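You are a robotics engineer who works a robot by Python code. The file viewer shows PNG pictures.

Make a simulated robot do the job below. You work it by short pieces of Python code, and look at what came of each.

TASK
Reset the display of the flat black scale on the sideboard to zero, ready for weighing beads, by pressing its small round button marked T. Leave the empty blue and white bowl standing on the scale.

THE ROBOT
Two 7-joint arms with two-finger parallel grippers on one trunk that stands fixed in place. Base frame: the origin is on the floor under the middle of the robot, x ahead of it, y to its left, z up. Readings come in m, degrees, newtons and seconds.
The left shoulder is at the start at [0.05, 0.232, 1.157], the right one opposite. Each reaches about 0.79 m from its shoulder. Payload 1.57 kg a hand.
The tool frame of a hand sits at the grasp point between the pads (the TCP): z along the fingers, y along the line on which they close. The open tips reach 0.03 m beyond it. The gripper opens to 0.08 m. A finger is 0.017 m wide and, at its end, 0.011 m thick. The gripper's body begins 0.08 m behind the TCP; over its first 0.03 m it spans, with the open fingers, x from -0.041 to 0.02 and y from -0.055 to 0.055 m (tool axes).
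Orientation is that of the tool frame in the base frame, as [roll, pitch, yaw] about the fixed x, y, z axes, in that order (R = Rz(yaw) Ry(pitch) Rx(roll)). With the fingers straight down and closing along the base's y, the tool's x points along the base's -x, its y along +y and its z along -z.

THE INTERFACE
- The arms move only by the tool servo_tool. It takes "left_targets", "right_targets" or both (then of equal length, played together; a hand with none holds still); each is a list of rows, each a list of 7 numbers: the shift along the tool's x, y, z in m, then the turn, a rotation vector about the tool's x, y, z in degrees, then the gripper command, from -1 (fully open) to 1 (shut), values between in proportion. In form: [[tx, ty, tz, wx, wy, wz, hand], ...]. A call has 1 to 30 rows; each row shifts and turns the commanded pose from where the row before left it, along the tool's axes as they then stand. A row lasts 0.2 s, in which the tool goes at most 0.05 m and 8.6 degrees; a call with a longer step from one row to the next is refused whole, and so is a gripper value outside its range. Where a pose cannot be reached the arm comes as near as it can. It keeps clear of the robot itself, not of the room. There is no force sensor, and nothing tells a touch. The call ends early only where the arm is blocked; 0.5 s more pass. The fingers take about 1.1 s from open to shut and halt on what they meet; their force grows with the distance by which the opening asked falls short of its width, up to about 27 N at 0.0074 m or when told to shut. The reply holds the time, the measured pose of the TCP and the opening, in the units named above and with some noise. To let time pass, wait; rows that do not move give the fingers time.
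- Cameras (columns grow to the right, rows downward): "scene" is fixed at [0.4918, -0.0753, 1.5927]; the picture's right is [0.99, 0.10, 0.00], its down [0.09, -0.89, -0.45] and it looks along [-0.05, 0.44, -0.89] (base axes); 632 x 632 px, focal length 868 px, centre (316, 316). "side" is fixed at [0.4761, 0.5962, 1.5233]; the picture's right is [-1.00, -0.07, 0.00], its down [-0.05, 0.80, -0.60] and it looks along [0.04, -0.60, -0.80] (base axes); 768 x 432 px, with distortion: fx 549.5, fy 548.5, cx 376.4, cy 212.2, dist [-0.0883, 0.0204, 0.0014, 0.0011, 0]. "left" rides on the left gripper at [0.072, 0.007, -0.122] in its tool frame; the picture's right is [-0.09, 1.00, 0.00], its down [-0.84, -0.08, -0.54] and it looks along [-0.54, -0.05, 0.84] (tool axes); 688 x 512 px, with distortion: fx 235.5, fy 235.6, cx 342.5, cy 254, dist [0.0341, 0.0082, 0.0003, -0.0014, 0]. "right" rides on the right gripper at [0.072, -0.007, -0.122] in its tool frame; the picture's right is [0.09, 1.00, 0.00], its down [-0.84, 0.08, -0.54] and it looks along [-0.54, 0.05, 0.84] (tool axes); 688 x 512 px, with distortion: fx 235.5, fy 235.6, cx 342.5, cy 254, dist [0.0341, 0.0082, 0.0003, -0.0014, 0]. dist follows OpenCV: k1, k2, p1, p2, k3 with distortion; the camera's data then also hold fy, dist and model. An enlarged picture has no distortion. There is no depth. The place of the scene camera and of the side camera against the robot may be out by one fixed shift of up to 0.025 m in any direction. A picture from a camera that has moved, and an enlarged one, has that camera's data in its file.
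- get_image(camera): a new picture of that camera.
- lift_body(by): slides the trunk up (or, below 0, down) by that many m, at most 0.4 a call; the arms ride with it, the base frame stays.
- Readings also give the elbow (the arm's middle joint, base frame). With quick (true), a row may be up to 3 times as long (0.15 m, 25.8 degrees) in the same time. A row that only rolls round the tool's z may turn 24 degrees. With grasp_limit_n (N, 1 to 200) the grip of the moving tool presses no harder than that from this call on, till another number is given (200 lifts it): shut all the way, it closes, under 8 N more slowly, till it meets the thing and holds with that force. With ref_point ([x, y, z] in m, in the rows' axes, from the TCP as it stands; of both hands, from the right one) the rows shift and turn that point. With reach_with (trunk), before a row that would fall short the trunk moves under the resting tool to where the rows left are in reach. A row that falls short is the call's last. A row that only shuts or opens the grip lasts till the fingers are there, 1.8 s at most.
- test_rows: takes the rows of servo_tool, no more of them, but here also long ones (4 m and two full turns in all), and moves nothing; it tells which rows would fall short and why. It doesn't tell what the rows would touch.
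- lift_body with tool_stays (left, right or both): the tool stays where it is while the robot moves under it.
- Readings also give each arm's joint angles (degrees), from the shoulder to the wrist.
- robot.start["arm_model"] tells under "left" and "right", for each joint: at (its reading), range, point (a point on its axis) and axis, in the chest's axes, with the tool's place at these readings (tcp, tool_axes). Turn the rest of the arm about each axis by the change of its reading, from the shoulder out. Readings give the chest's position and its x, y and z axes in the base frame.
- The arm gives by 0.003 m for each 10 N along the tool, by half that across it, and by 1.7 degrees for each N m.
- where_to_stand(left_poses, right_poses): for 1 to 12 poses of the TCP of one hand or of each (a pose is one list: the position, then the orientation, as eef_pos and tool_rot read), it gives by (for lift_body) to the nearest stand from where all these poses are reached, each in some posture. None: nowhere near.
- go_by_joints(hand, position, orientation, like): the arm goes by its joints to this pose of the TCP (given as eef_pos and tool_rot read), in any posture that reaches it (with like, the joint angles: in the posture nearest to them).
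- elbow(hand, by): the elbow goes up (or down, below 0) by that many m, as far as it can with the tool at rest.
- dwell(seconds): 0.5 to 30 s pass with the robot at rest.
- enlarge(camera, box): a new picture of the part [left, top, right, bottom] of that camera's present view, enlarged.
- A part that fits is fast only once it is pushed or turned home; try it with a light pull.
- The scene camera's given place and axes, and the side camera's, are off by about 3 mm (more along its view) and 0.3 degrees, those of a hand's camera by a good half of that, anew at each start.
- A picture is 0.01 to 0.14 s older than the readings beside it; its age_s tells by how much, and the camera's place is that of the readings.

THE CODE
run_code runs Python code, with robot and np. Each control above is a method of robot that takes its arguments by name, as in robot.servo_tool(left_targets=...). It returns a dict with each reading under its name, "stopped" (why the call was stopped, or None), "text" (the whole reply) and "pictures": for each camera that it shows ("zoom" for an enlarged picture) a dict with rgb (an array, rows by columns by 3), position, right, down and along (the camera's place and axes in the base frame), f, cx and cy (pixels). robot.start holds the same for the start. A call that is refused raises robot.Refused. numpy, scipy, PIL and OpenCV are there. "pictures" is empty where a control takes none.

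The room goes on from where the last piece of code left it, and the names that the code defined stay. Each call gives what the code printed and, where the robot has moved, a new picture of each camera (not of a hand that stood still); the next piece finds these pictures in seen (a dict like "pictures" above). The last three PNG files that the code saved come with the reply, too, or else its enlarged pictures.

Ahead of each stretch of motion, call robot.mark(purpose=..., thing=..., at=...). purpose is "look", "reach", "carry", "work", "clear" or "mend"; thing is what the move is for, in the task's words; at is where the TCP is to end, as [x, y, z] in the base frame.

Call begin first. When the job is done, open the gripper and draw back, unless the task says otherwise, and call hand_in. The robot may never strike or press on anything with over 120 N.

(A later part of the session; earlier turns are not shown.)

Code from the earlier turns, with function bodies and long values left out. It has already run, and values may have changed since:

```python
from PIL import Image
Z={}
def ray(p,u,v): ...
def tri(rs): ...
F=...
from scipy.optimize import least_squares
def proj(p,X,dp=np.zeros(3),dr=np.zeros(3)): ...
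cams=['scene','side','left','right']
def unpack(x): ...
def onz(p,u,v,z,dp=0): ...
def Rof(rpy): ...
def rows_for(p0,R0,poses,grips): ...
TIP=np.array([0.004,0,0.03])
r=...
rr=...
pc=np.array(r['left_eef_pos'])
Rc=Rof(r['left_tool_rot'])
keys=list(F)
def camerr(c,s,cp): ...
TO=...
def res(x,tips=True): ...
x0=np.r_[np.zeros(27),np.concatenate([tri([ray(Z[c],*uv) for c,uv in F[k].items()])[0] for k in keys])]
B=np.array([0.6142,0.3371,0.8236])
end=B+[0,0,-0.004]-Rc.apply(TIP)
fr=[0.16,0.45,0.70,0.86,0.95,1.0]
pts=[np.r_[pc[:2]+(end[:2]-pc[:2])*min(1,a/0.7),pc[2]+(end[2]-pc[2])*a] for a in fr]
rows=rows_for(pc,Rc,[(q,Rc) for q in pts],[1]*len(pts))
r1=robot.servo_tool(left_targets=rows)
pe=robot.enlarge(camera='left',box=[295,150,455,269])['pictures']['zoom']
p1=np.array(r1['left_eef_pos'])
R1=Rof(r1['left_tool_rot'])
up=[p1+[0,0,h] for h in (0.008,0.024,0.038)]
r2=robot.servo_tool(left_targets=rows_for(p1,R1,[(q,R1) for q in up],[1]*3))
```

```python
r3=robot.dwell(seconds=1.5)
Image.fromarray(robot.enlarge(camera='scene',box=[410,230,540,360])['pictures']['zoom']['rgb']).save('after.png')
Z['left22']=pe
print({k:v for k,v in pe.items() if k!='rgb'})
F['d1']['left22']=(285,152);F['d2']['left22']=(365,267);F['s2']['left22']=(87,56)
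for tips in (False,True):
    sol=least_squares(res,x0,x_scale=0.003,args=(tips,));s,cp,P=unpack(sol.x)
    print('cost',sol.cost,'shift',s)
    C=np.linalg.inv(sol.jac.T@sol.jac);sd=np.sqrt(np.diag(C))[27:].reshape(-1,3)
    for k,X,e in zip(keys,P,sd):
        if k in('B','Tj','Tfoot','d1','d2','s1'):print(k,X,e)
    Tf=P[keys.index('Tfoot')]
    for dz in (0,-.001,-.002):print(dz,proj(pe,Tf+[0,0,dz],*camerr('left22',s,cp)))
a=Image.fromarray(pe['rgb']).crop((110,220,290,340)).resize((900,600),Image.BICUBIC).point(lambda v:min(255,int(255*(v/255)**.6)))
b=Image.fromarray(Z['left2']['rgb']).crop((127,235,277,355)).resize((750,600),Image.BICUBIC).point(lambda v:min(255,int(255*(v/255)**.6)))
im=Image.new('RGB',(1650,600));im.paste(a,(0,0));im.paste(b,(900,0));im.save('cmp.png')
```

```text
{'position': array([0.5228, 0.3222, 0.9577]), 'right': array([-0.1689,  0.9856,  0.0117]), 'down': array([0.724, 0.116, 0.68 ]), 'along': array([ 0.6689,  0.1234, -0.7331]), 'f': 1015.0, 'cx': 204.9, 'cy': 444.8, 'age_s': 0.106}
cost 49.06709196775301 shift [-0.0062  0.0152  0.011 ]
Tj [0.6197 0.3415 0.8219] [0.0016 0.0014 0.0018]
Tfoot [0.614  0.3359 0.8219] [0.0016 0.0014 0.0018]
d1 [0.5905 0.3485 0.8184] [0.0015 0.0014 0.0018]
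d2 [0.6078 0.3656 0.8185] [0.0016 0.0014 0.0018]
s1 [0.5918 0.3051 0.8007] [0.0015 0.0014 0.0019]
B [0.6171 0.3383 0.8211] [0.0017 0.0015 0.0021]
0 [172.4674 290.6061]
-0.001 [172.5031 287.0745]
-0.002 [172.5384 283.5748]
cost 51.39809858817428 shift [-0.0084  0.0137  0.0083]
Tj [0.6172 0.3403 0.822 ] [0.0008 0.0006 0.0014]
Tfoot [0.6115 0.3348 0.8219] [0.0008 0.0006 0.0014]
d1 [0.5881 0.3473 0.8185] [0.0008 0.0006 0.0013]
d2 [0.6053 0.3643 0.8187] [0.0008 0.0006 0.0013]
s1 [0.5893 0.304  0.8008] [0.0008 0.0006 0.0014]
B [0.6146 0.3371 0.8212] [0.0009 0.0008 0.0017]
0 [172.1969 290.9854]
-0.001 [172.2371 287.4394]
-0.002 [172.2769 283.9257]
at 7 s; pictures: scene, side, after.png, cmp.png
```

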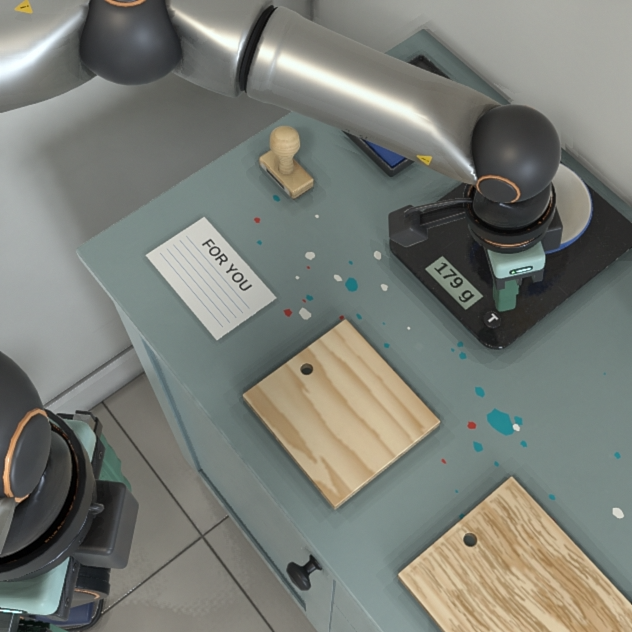

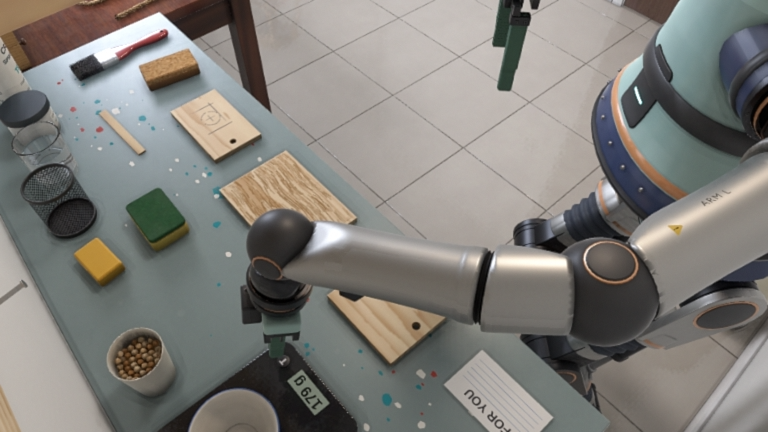

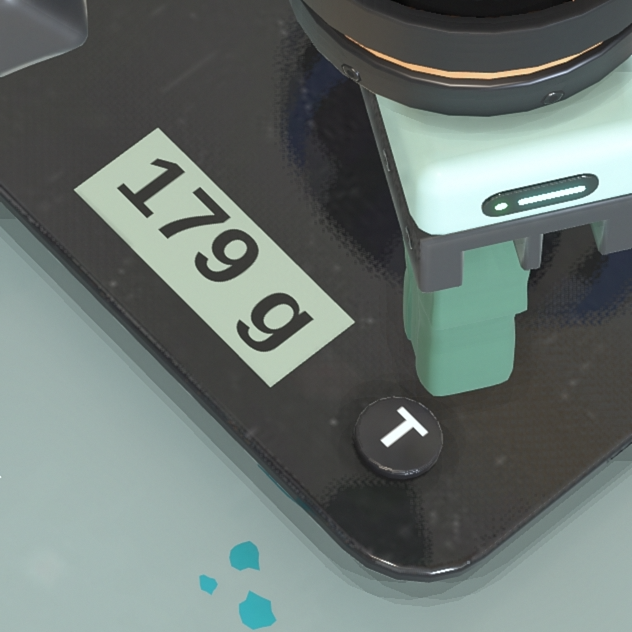

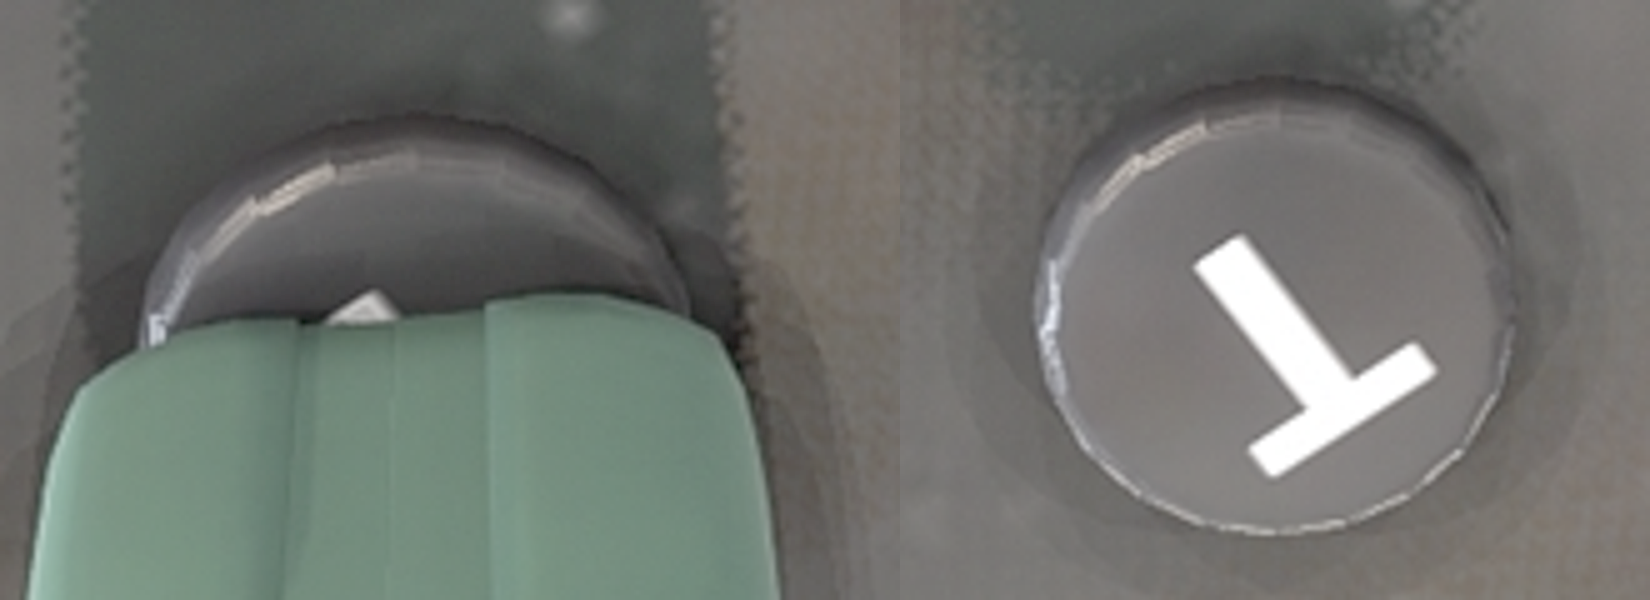

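```python
p3=np.array(r3['left_eef_pos']);R3=Rof(r3['left_tool_rot']);print(p3)
D=0.0425
fr=[0.16,0.45,0.70,0.86,0.95,1.0,1.0]
pts=[p3+[0,0,-D*a] for a in fr]
robot.mark(purpose='mend',thing='the small round button marked T on the scale',at=pts[-1].tolist())
r4=robot.servo_tool(left_targets=rows_for(p3,R3,[(q,R3) for q in pts],[1]*len(pts)))
pe2=robot.enlarge(camera='left',box=[295,150,455,269])['pictures']['zoom']
p4=np.array(r4['left_eef_pos']);R4=Rof(r4['left_tool_rot'])
print('aim',pts[-1],'got',p4,r4['left_tool_rot'],r4['stopped'])
up=[p4+[0,0,h] for h in (0.008,0.026,0.0425)]
robot.mark(purpose='clear',thing='the small round button marked T on the scale',at=up[-1].tolist())
r5=robot.servo_tool(left_targets=rows_for(p4,R4,[(q,R4) for q in up],[1]*3))
print(r5['text'])
Image.fromarray(pe2['rgb']).save('pressed.png')
Image.fromarray(robot.enlarge(camera='scene',box=[410,230,540,360])['pictures']['zoom']['rgb']).save('after.png')
```

```text
[0.6134 0.338  0.8886]
aim [0.6134 0.338  0.8461] got [0.6143 0.3374 0.85  ] [-179.9, 10.1, -165.0] None
clock: 9.1
left_eef_pos: [0.614, 0.338, 0.8879]
left_tool_rot: [-179.9, 10.0, -165.0]
left_grip_width: 0.0
left_joint angles: [85.7, 35.2, -95.4, 50.9, -92.9, 73.0, -148.2]
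left_elbow: [0.3002, 0.3882, 1.1346]
right_eef_pos: [0.3471, 0.0202, 1.1063]
right_tool_rot: [179.9, 0.0, -180.0]
right_grip_width: 0.0799
right_joint angles: [121.4, 9.6, -93.5, 95.0, 121.0, -89.5, 84.2]
right_elbow: [0.3006, -0.2608, 1.3054]
left joints allow a turn about the tool's z of: [20.0, -320.0]
trunk travel left (down, up): [-0.325, 0.118]
chest position: [0.0001, 0.0005, 1.1558]
chest axes: [[1.0, 0.0, -0.0001], [0.0, 1.0, 0.0], [0.0001, 0.0, 1.0]]
at 9 s; pictures: scene, side, pressed.png, after.png
```

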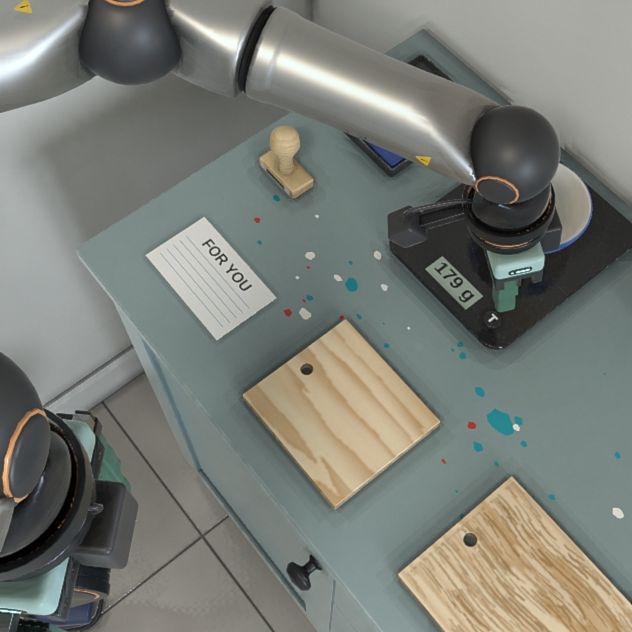

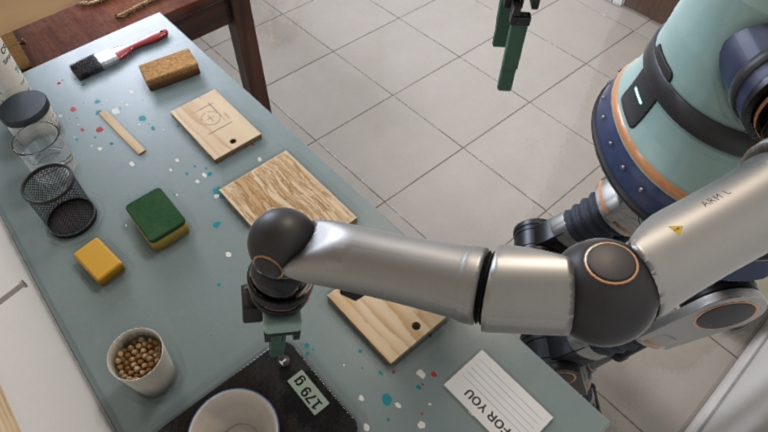

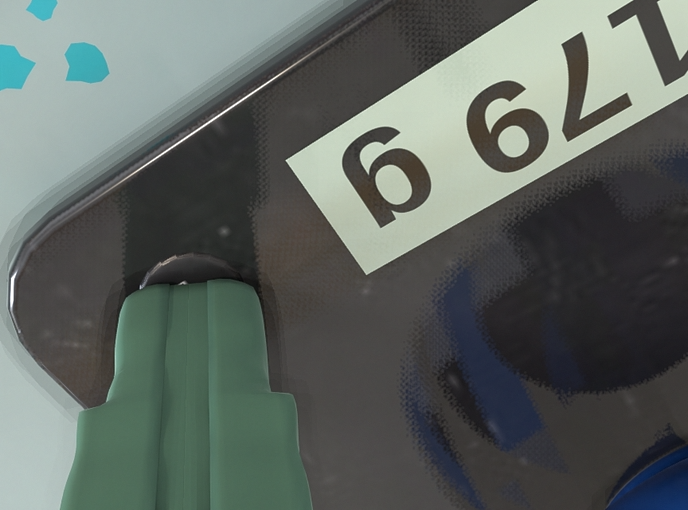

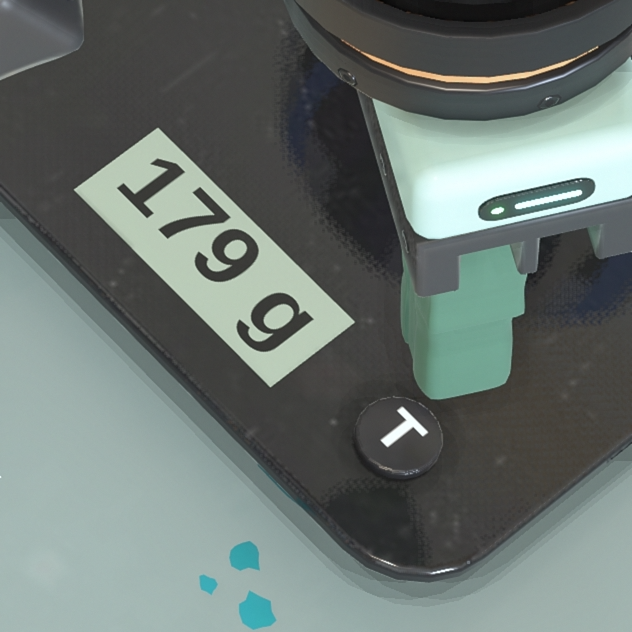

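```python
r6=robot.dwell(seconds=2.0)
Image.fromarray(robot.enlarge(camera='scene',box=[410,230,540,360])['pictures']['zoom']['rgb']).save('after.png')
g=lambda im:im.point(lambda v:min(255,int(255*(v/255)**.6)))
a=g(Image.fromarray(pe['rgb']).crop((110,220,290,340)).resize((900,600),Image.BICUBIC))
b=g(Image.fromarray(pe2['rgb']).crop((110,220,290,340)).resize((900,600),Image.BICUBIC))
im=Image.new('RGB',(1800,600));im.paste(a,(0,0));im.paste(b,(900,0));im.save('cmp.png')
print(r4['text'])
```

```text
clock: 8.0
left_eef_pos: [0.6143, 0.3374, 0.85]
left_tool_rot: [-179.9, 10.1, -165.0]
left_grip_width: 0.0
left_joint angles: [81.5, 33.3, -95.9, 47.0, -93.0, 68.6, -149.7]
left_elbow: [0.3057, 0.3775, 1.1164]
right_eef_pos: [0.3465, 0.0199, 1.1065]
right_tool_rot: [179.9, 0.1, -180.0]
right_grip_width: 0.0799
right_joint angles: [121.4, 9.6, -93.5, 95.0, 120.9, -89.4, 84.3]
right_elbow: [0.3006, -0.2608, 1.3054]
left joints allow a turn about the tool's z of: [20.0, -320.0]
trunk travel left (down, up): [-0.325, 0.118]
chest position: [-0.0012, -0.0014, 1.1565]
chest axes: [[1.0, 0.0, 0.0007], [0.0, 1.0, 0.0003], [-0.0007, -0.0003, 1.0]]
at 11 s; pictures: scene, side, after.png, cmp.png
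```

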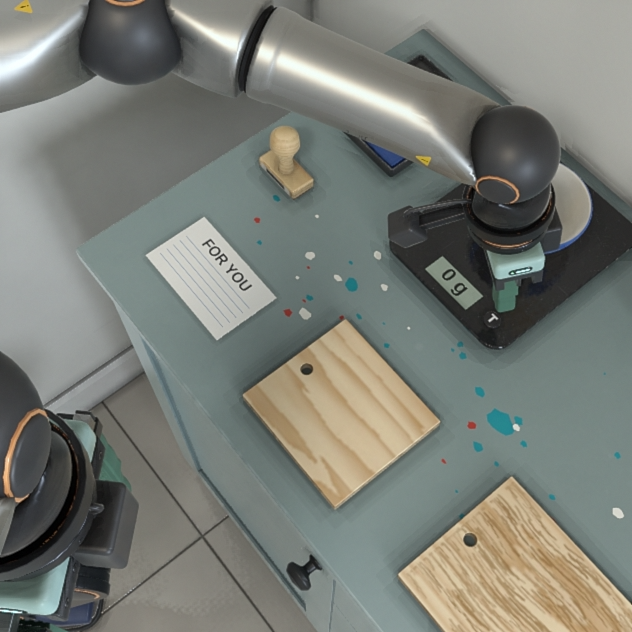

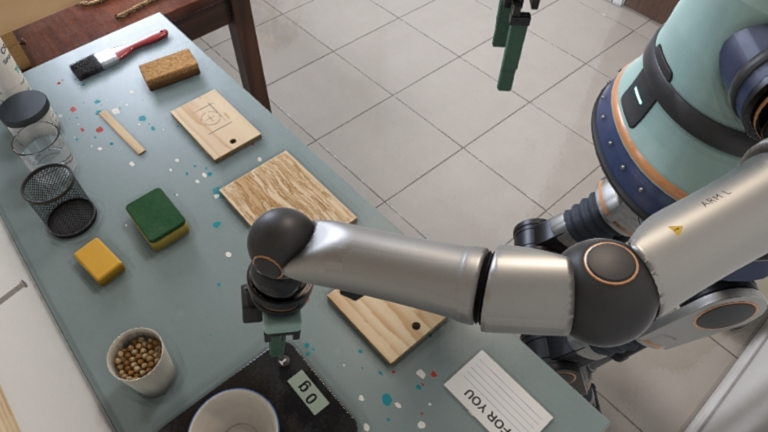

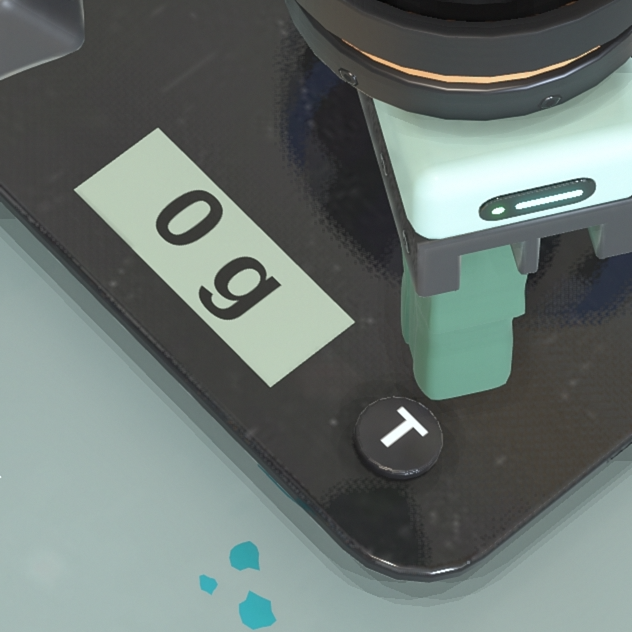

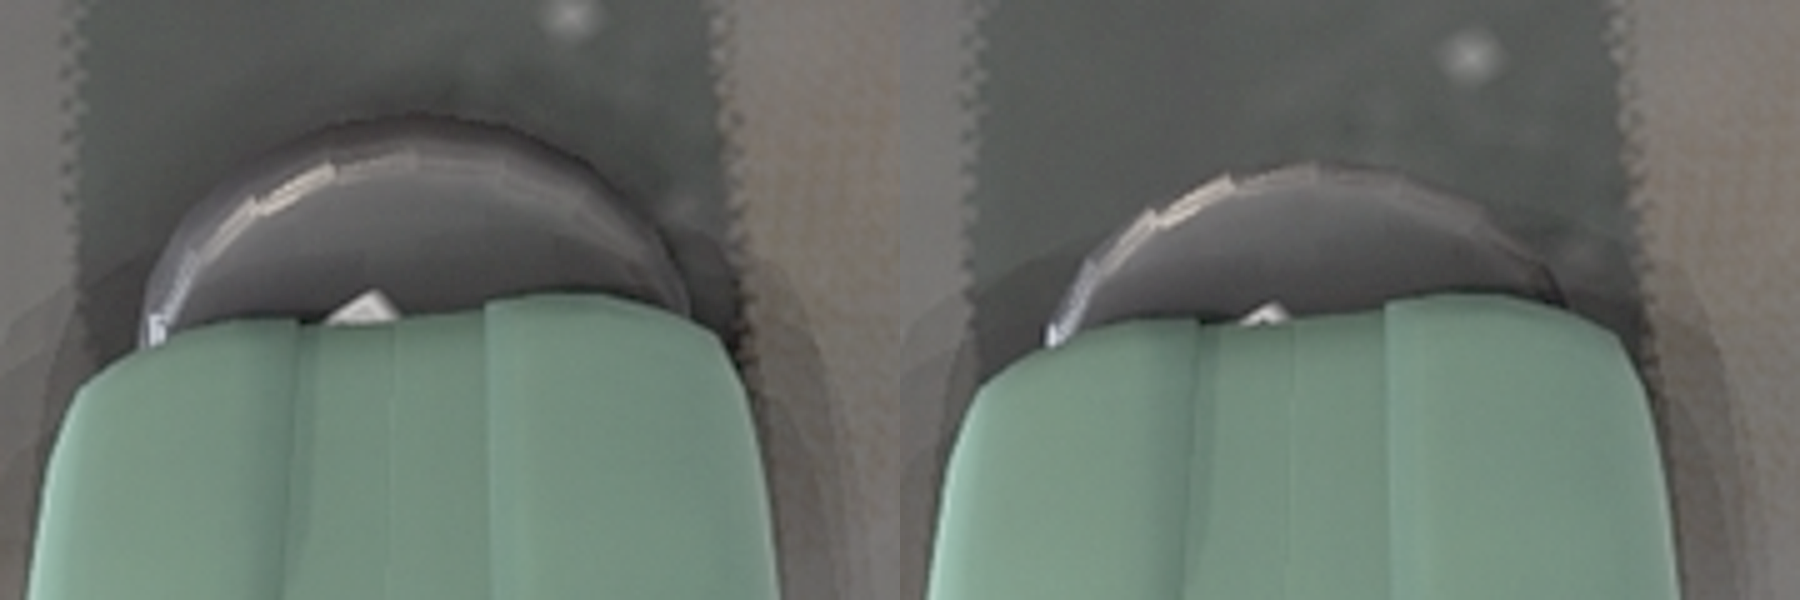

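```python
p6=np.array(r6['left_eef_pos']);R6=Rof(r6['left_tool_rot'])
goal=np.array([0.52,0.26,1.01])
N=8;t=np.arange(1,N+1)/N;u=t*t*(3-2*t)
c1=p6+[-0.02,-0.02,0.08]
pts=[(1-a)**2*p6+2*a*(1-a)*c1+a*a*goal for a in u]
rows=rows_for(p6,R6,[(q,R6) for q in pts],[1,1,.6,.2,-.2,-.6,-1,-1])
tt=robot.test_rows(left_targets=rows)['text'];print(tt)
if 'every row' in tt:
    robot.mark(purpose='clear',thing='the scale',at=goal.tolist())
    r7=robot.servo_tool(left_targets=rows);print(r7['text'])
    Image.fromarray(robot.enlarge(camera='scene',box=[380,125,632,377])['pictures']['zoom']['rgb']).save('final.png')
```

```text
every row is in reach
clock: 13.0
left_eef_pos: [0.5192, 0.2602, 1.0098]
left_tool_rot: [180.0, 10.0, -164.9]
left_grip_width: 0.0799
left_joint angles: [100.6, 46.5, -94.4, 90.1, -91.2, 88.1, -121.5]
left_elbow: [0.265, 0.4296, 1.1958]
right_eef_pos: [0.3471, 0.0201, 1.1063]
right_tool_rot: [179.9, 0.0, -180.0]
right_grip_width: 0.0799
right_joint angles: [121.1, 9.7, -93.7, 95.3, 120.7, -89.1, 84.4]
right_elbow: [0.3034, -0.2612, 1.3118]
left joints allow a turn about the tool's z of: [50.0, -290.0]
trunk travel left (down, up): [-0.325, 0.118]
chest position: [0.0004, 0.0004, 1.16]
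chest axes: [[1.0, 0.0, 0.0], [0.0, 1.0, 0.0001], [0.0, -0.0001, 1.0]]
at 13 s; pictures: scene, left, side, final.png
```

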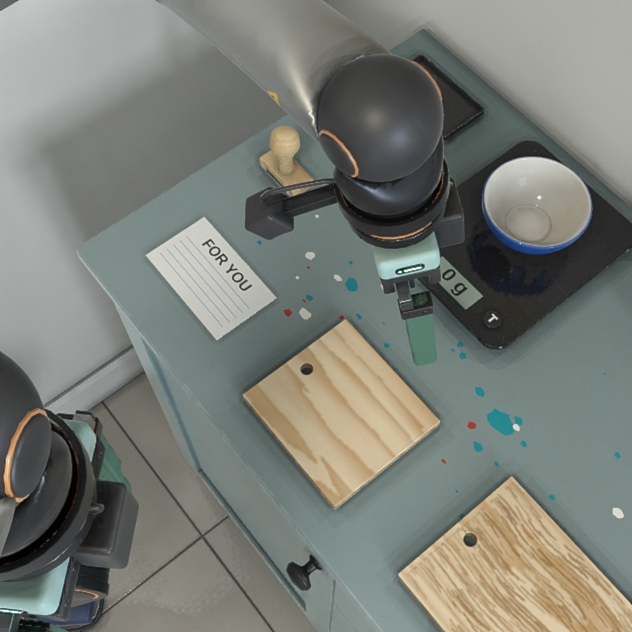

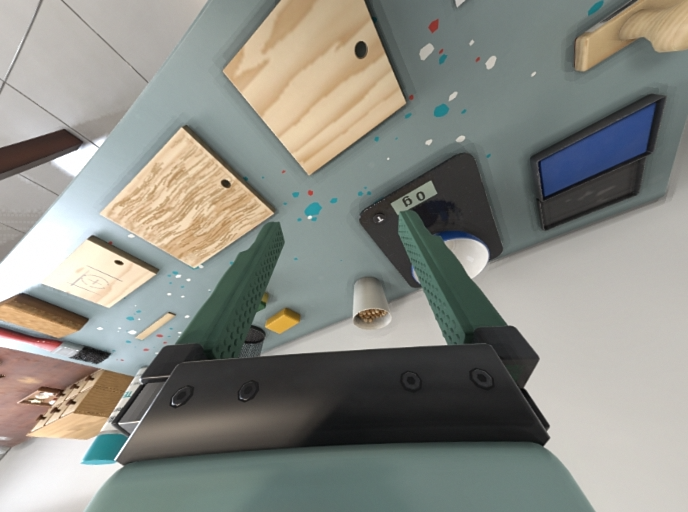

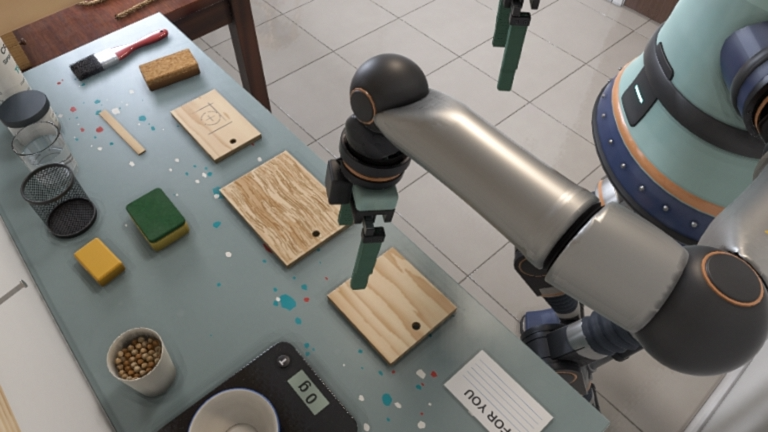

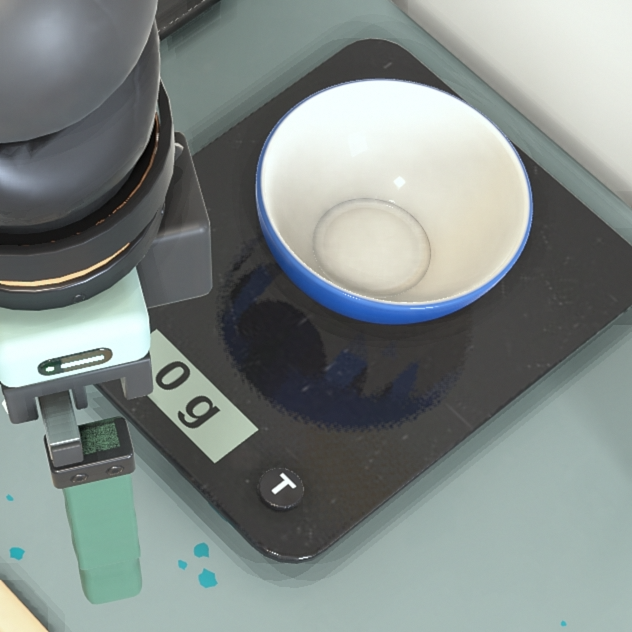

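Request:
hand_in()

```text
Handed in.
```

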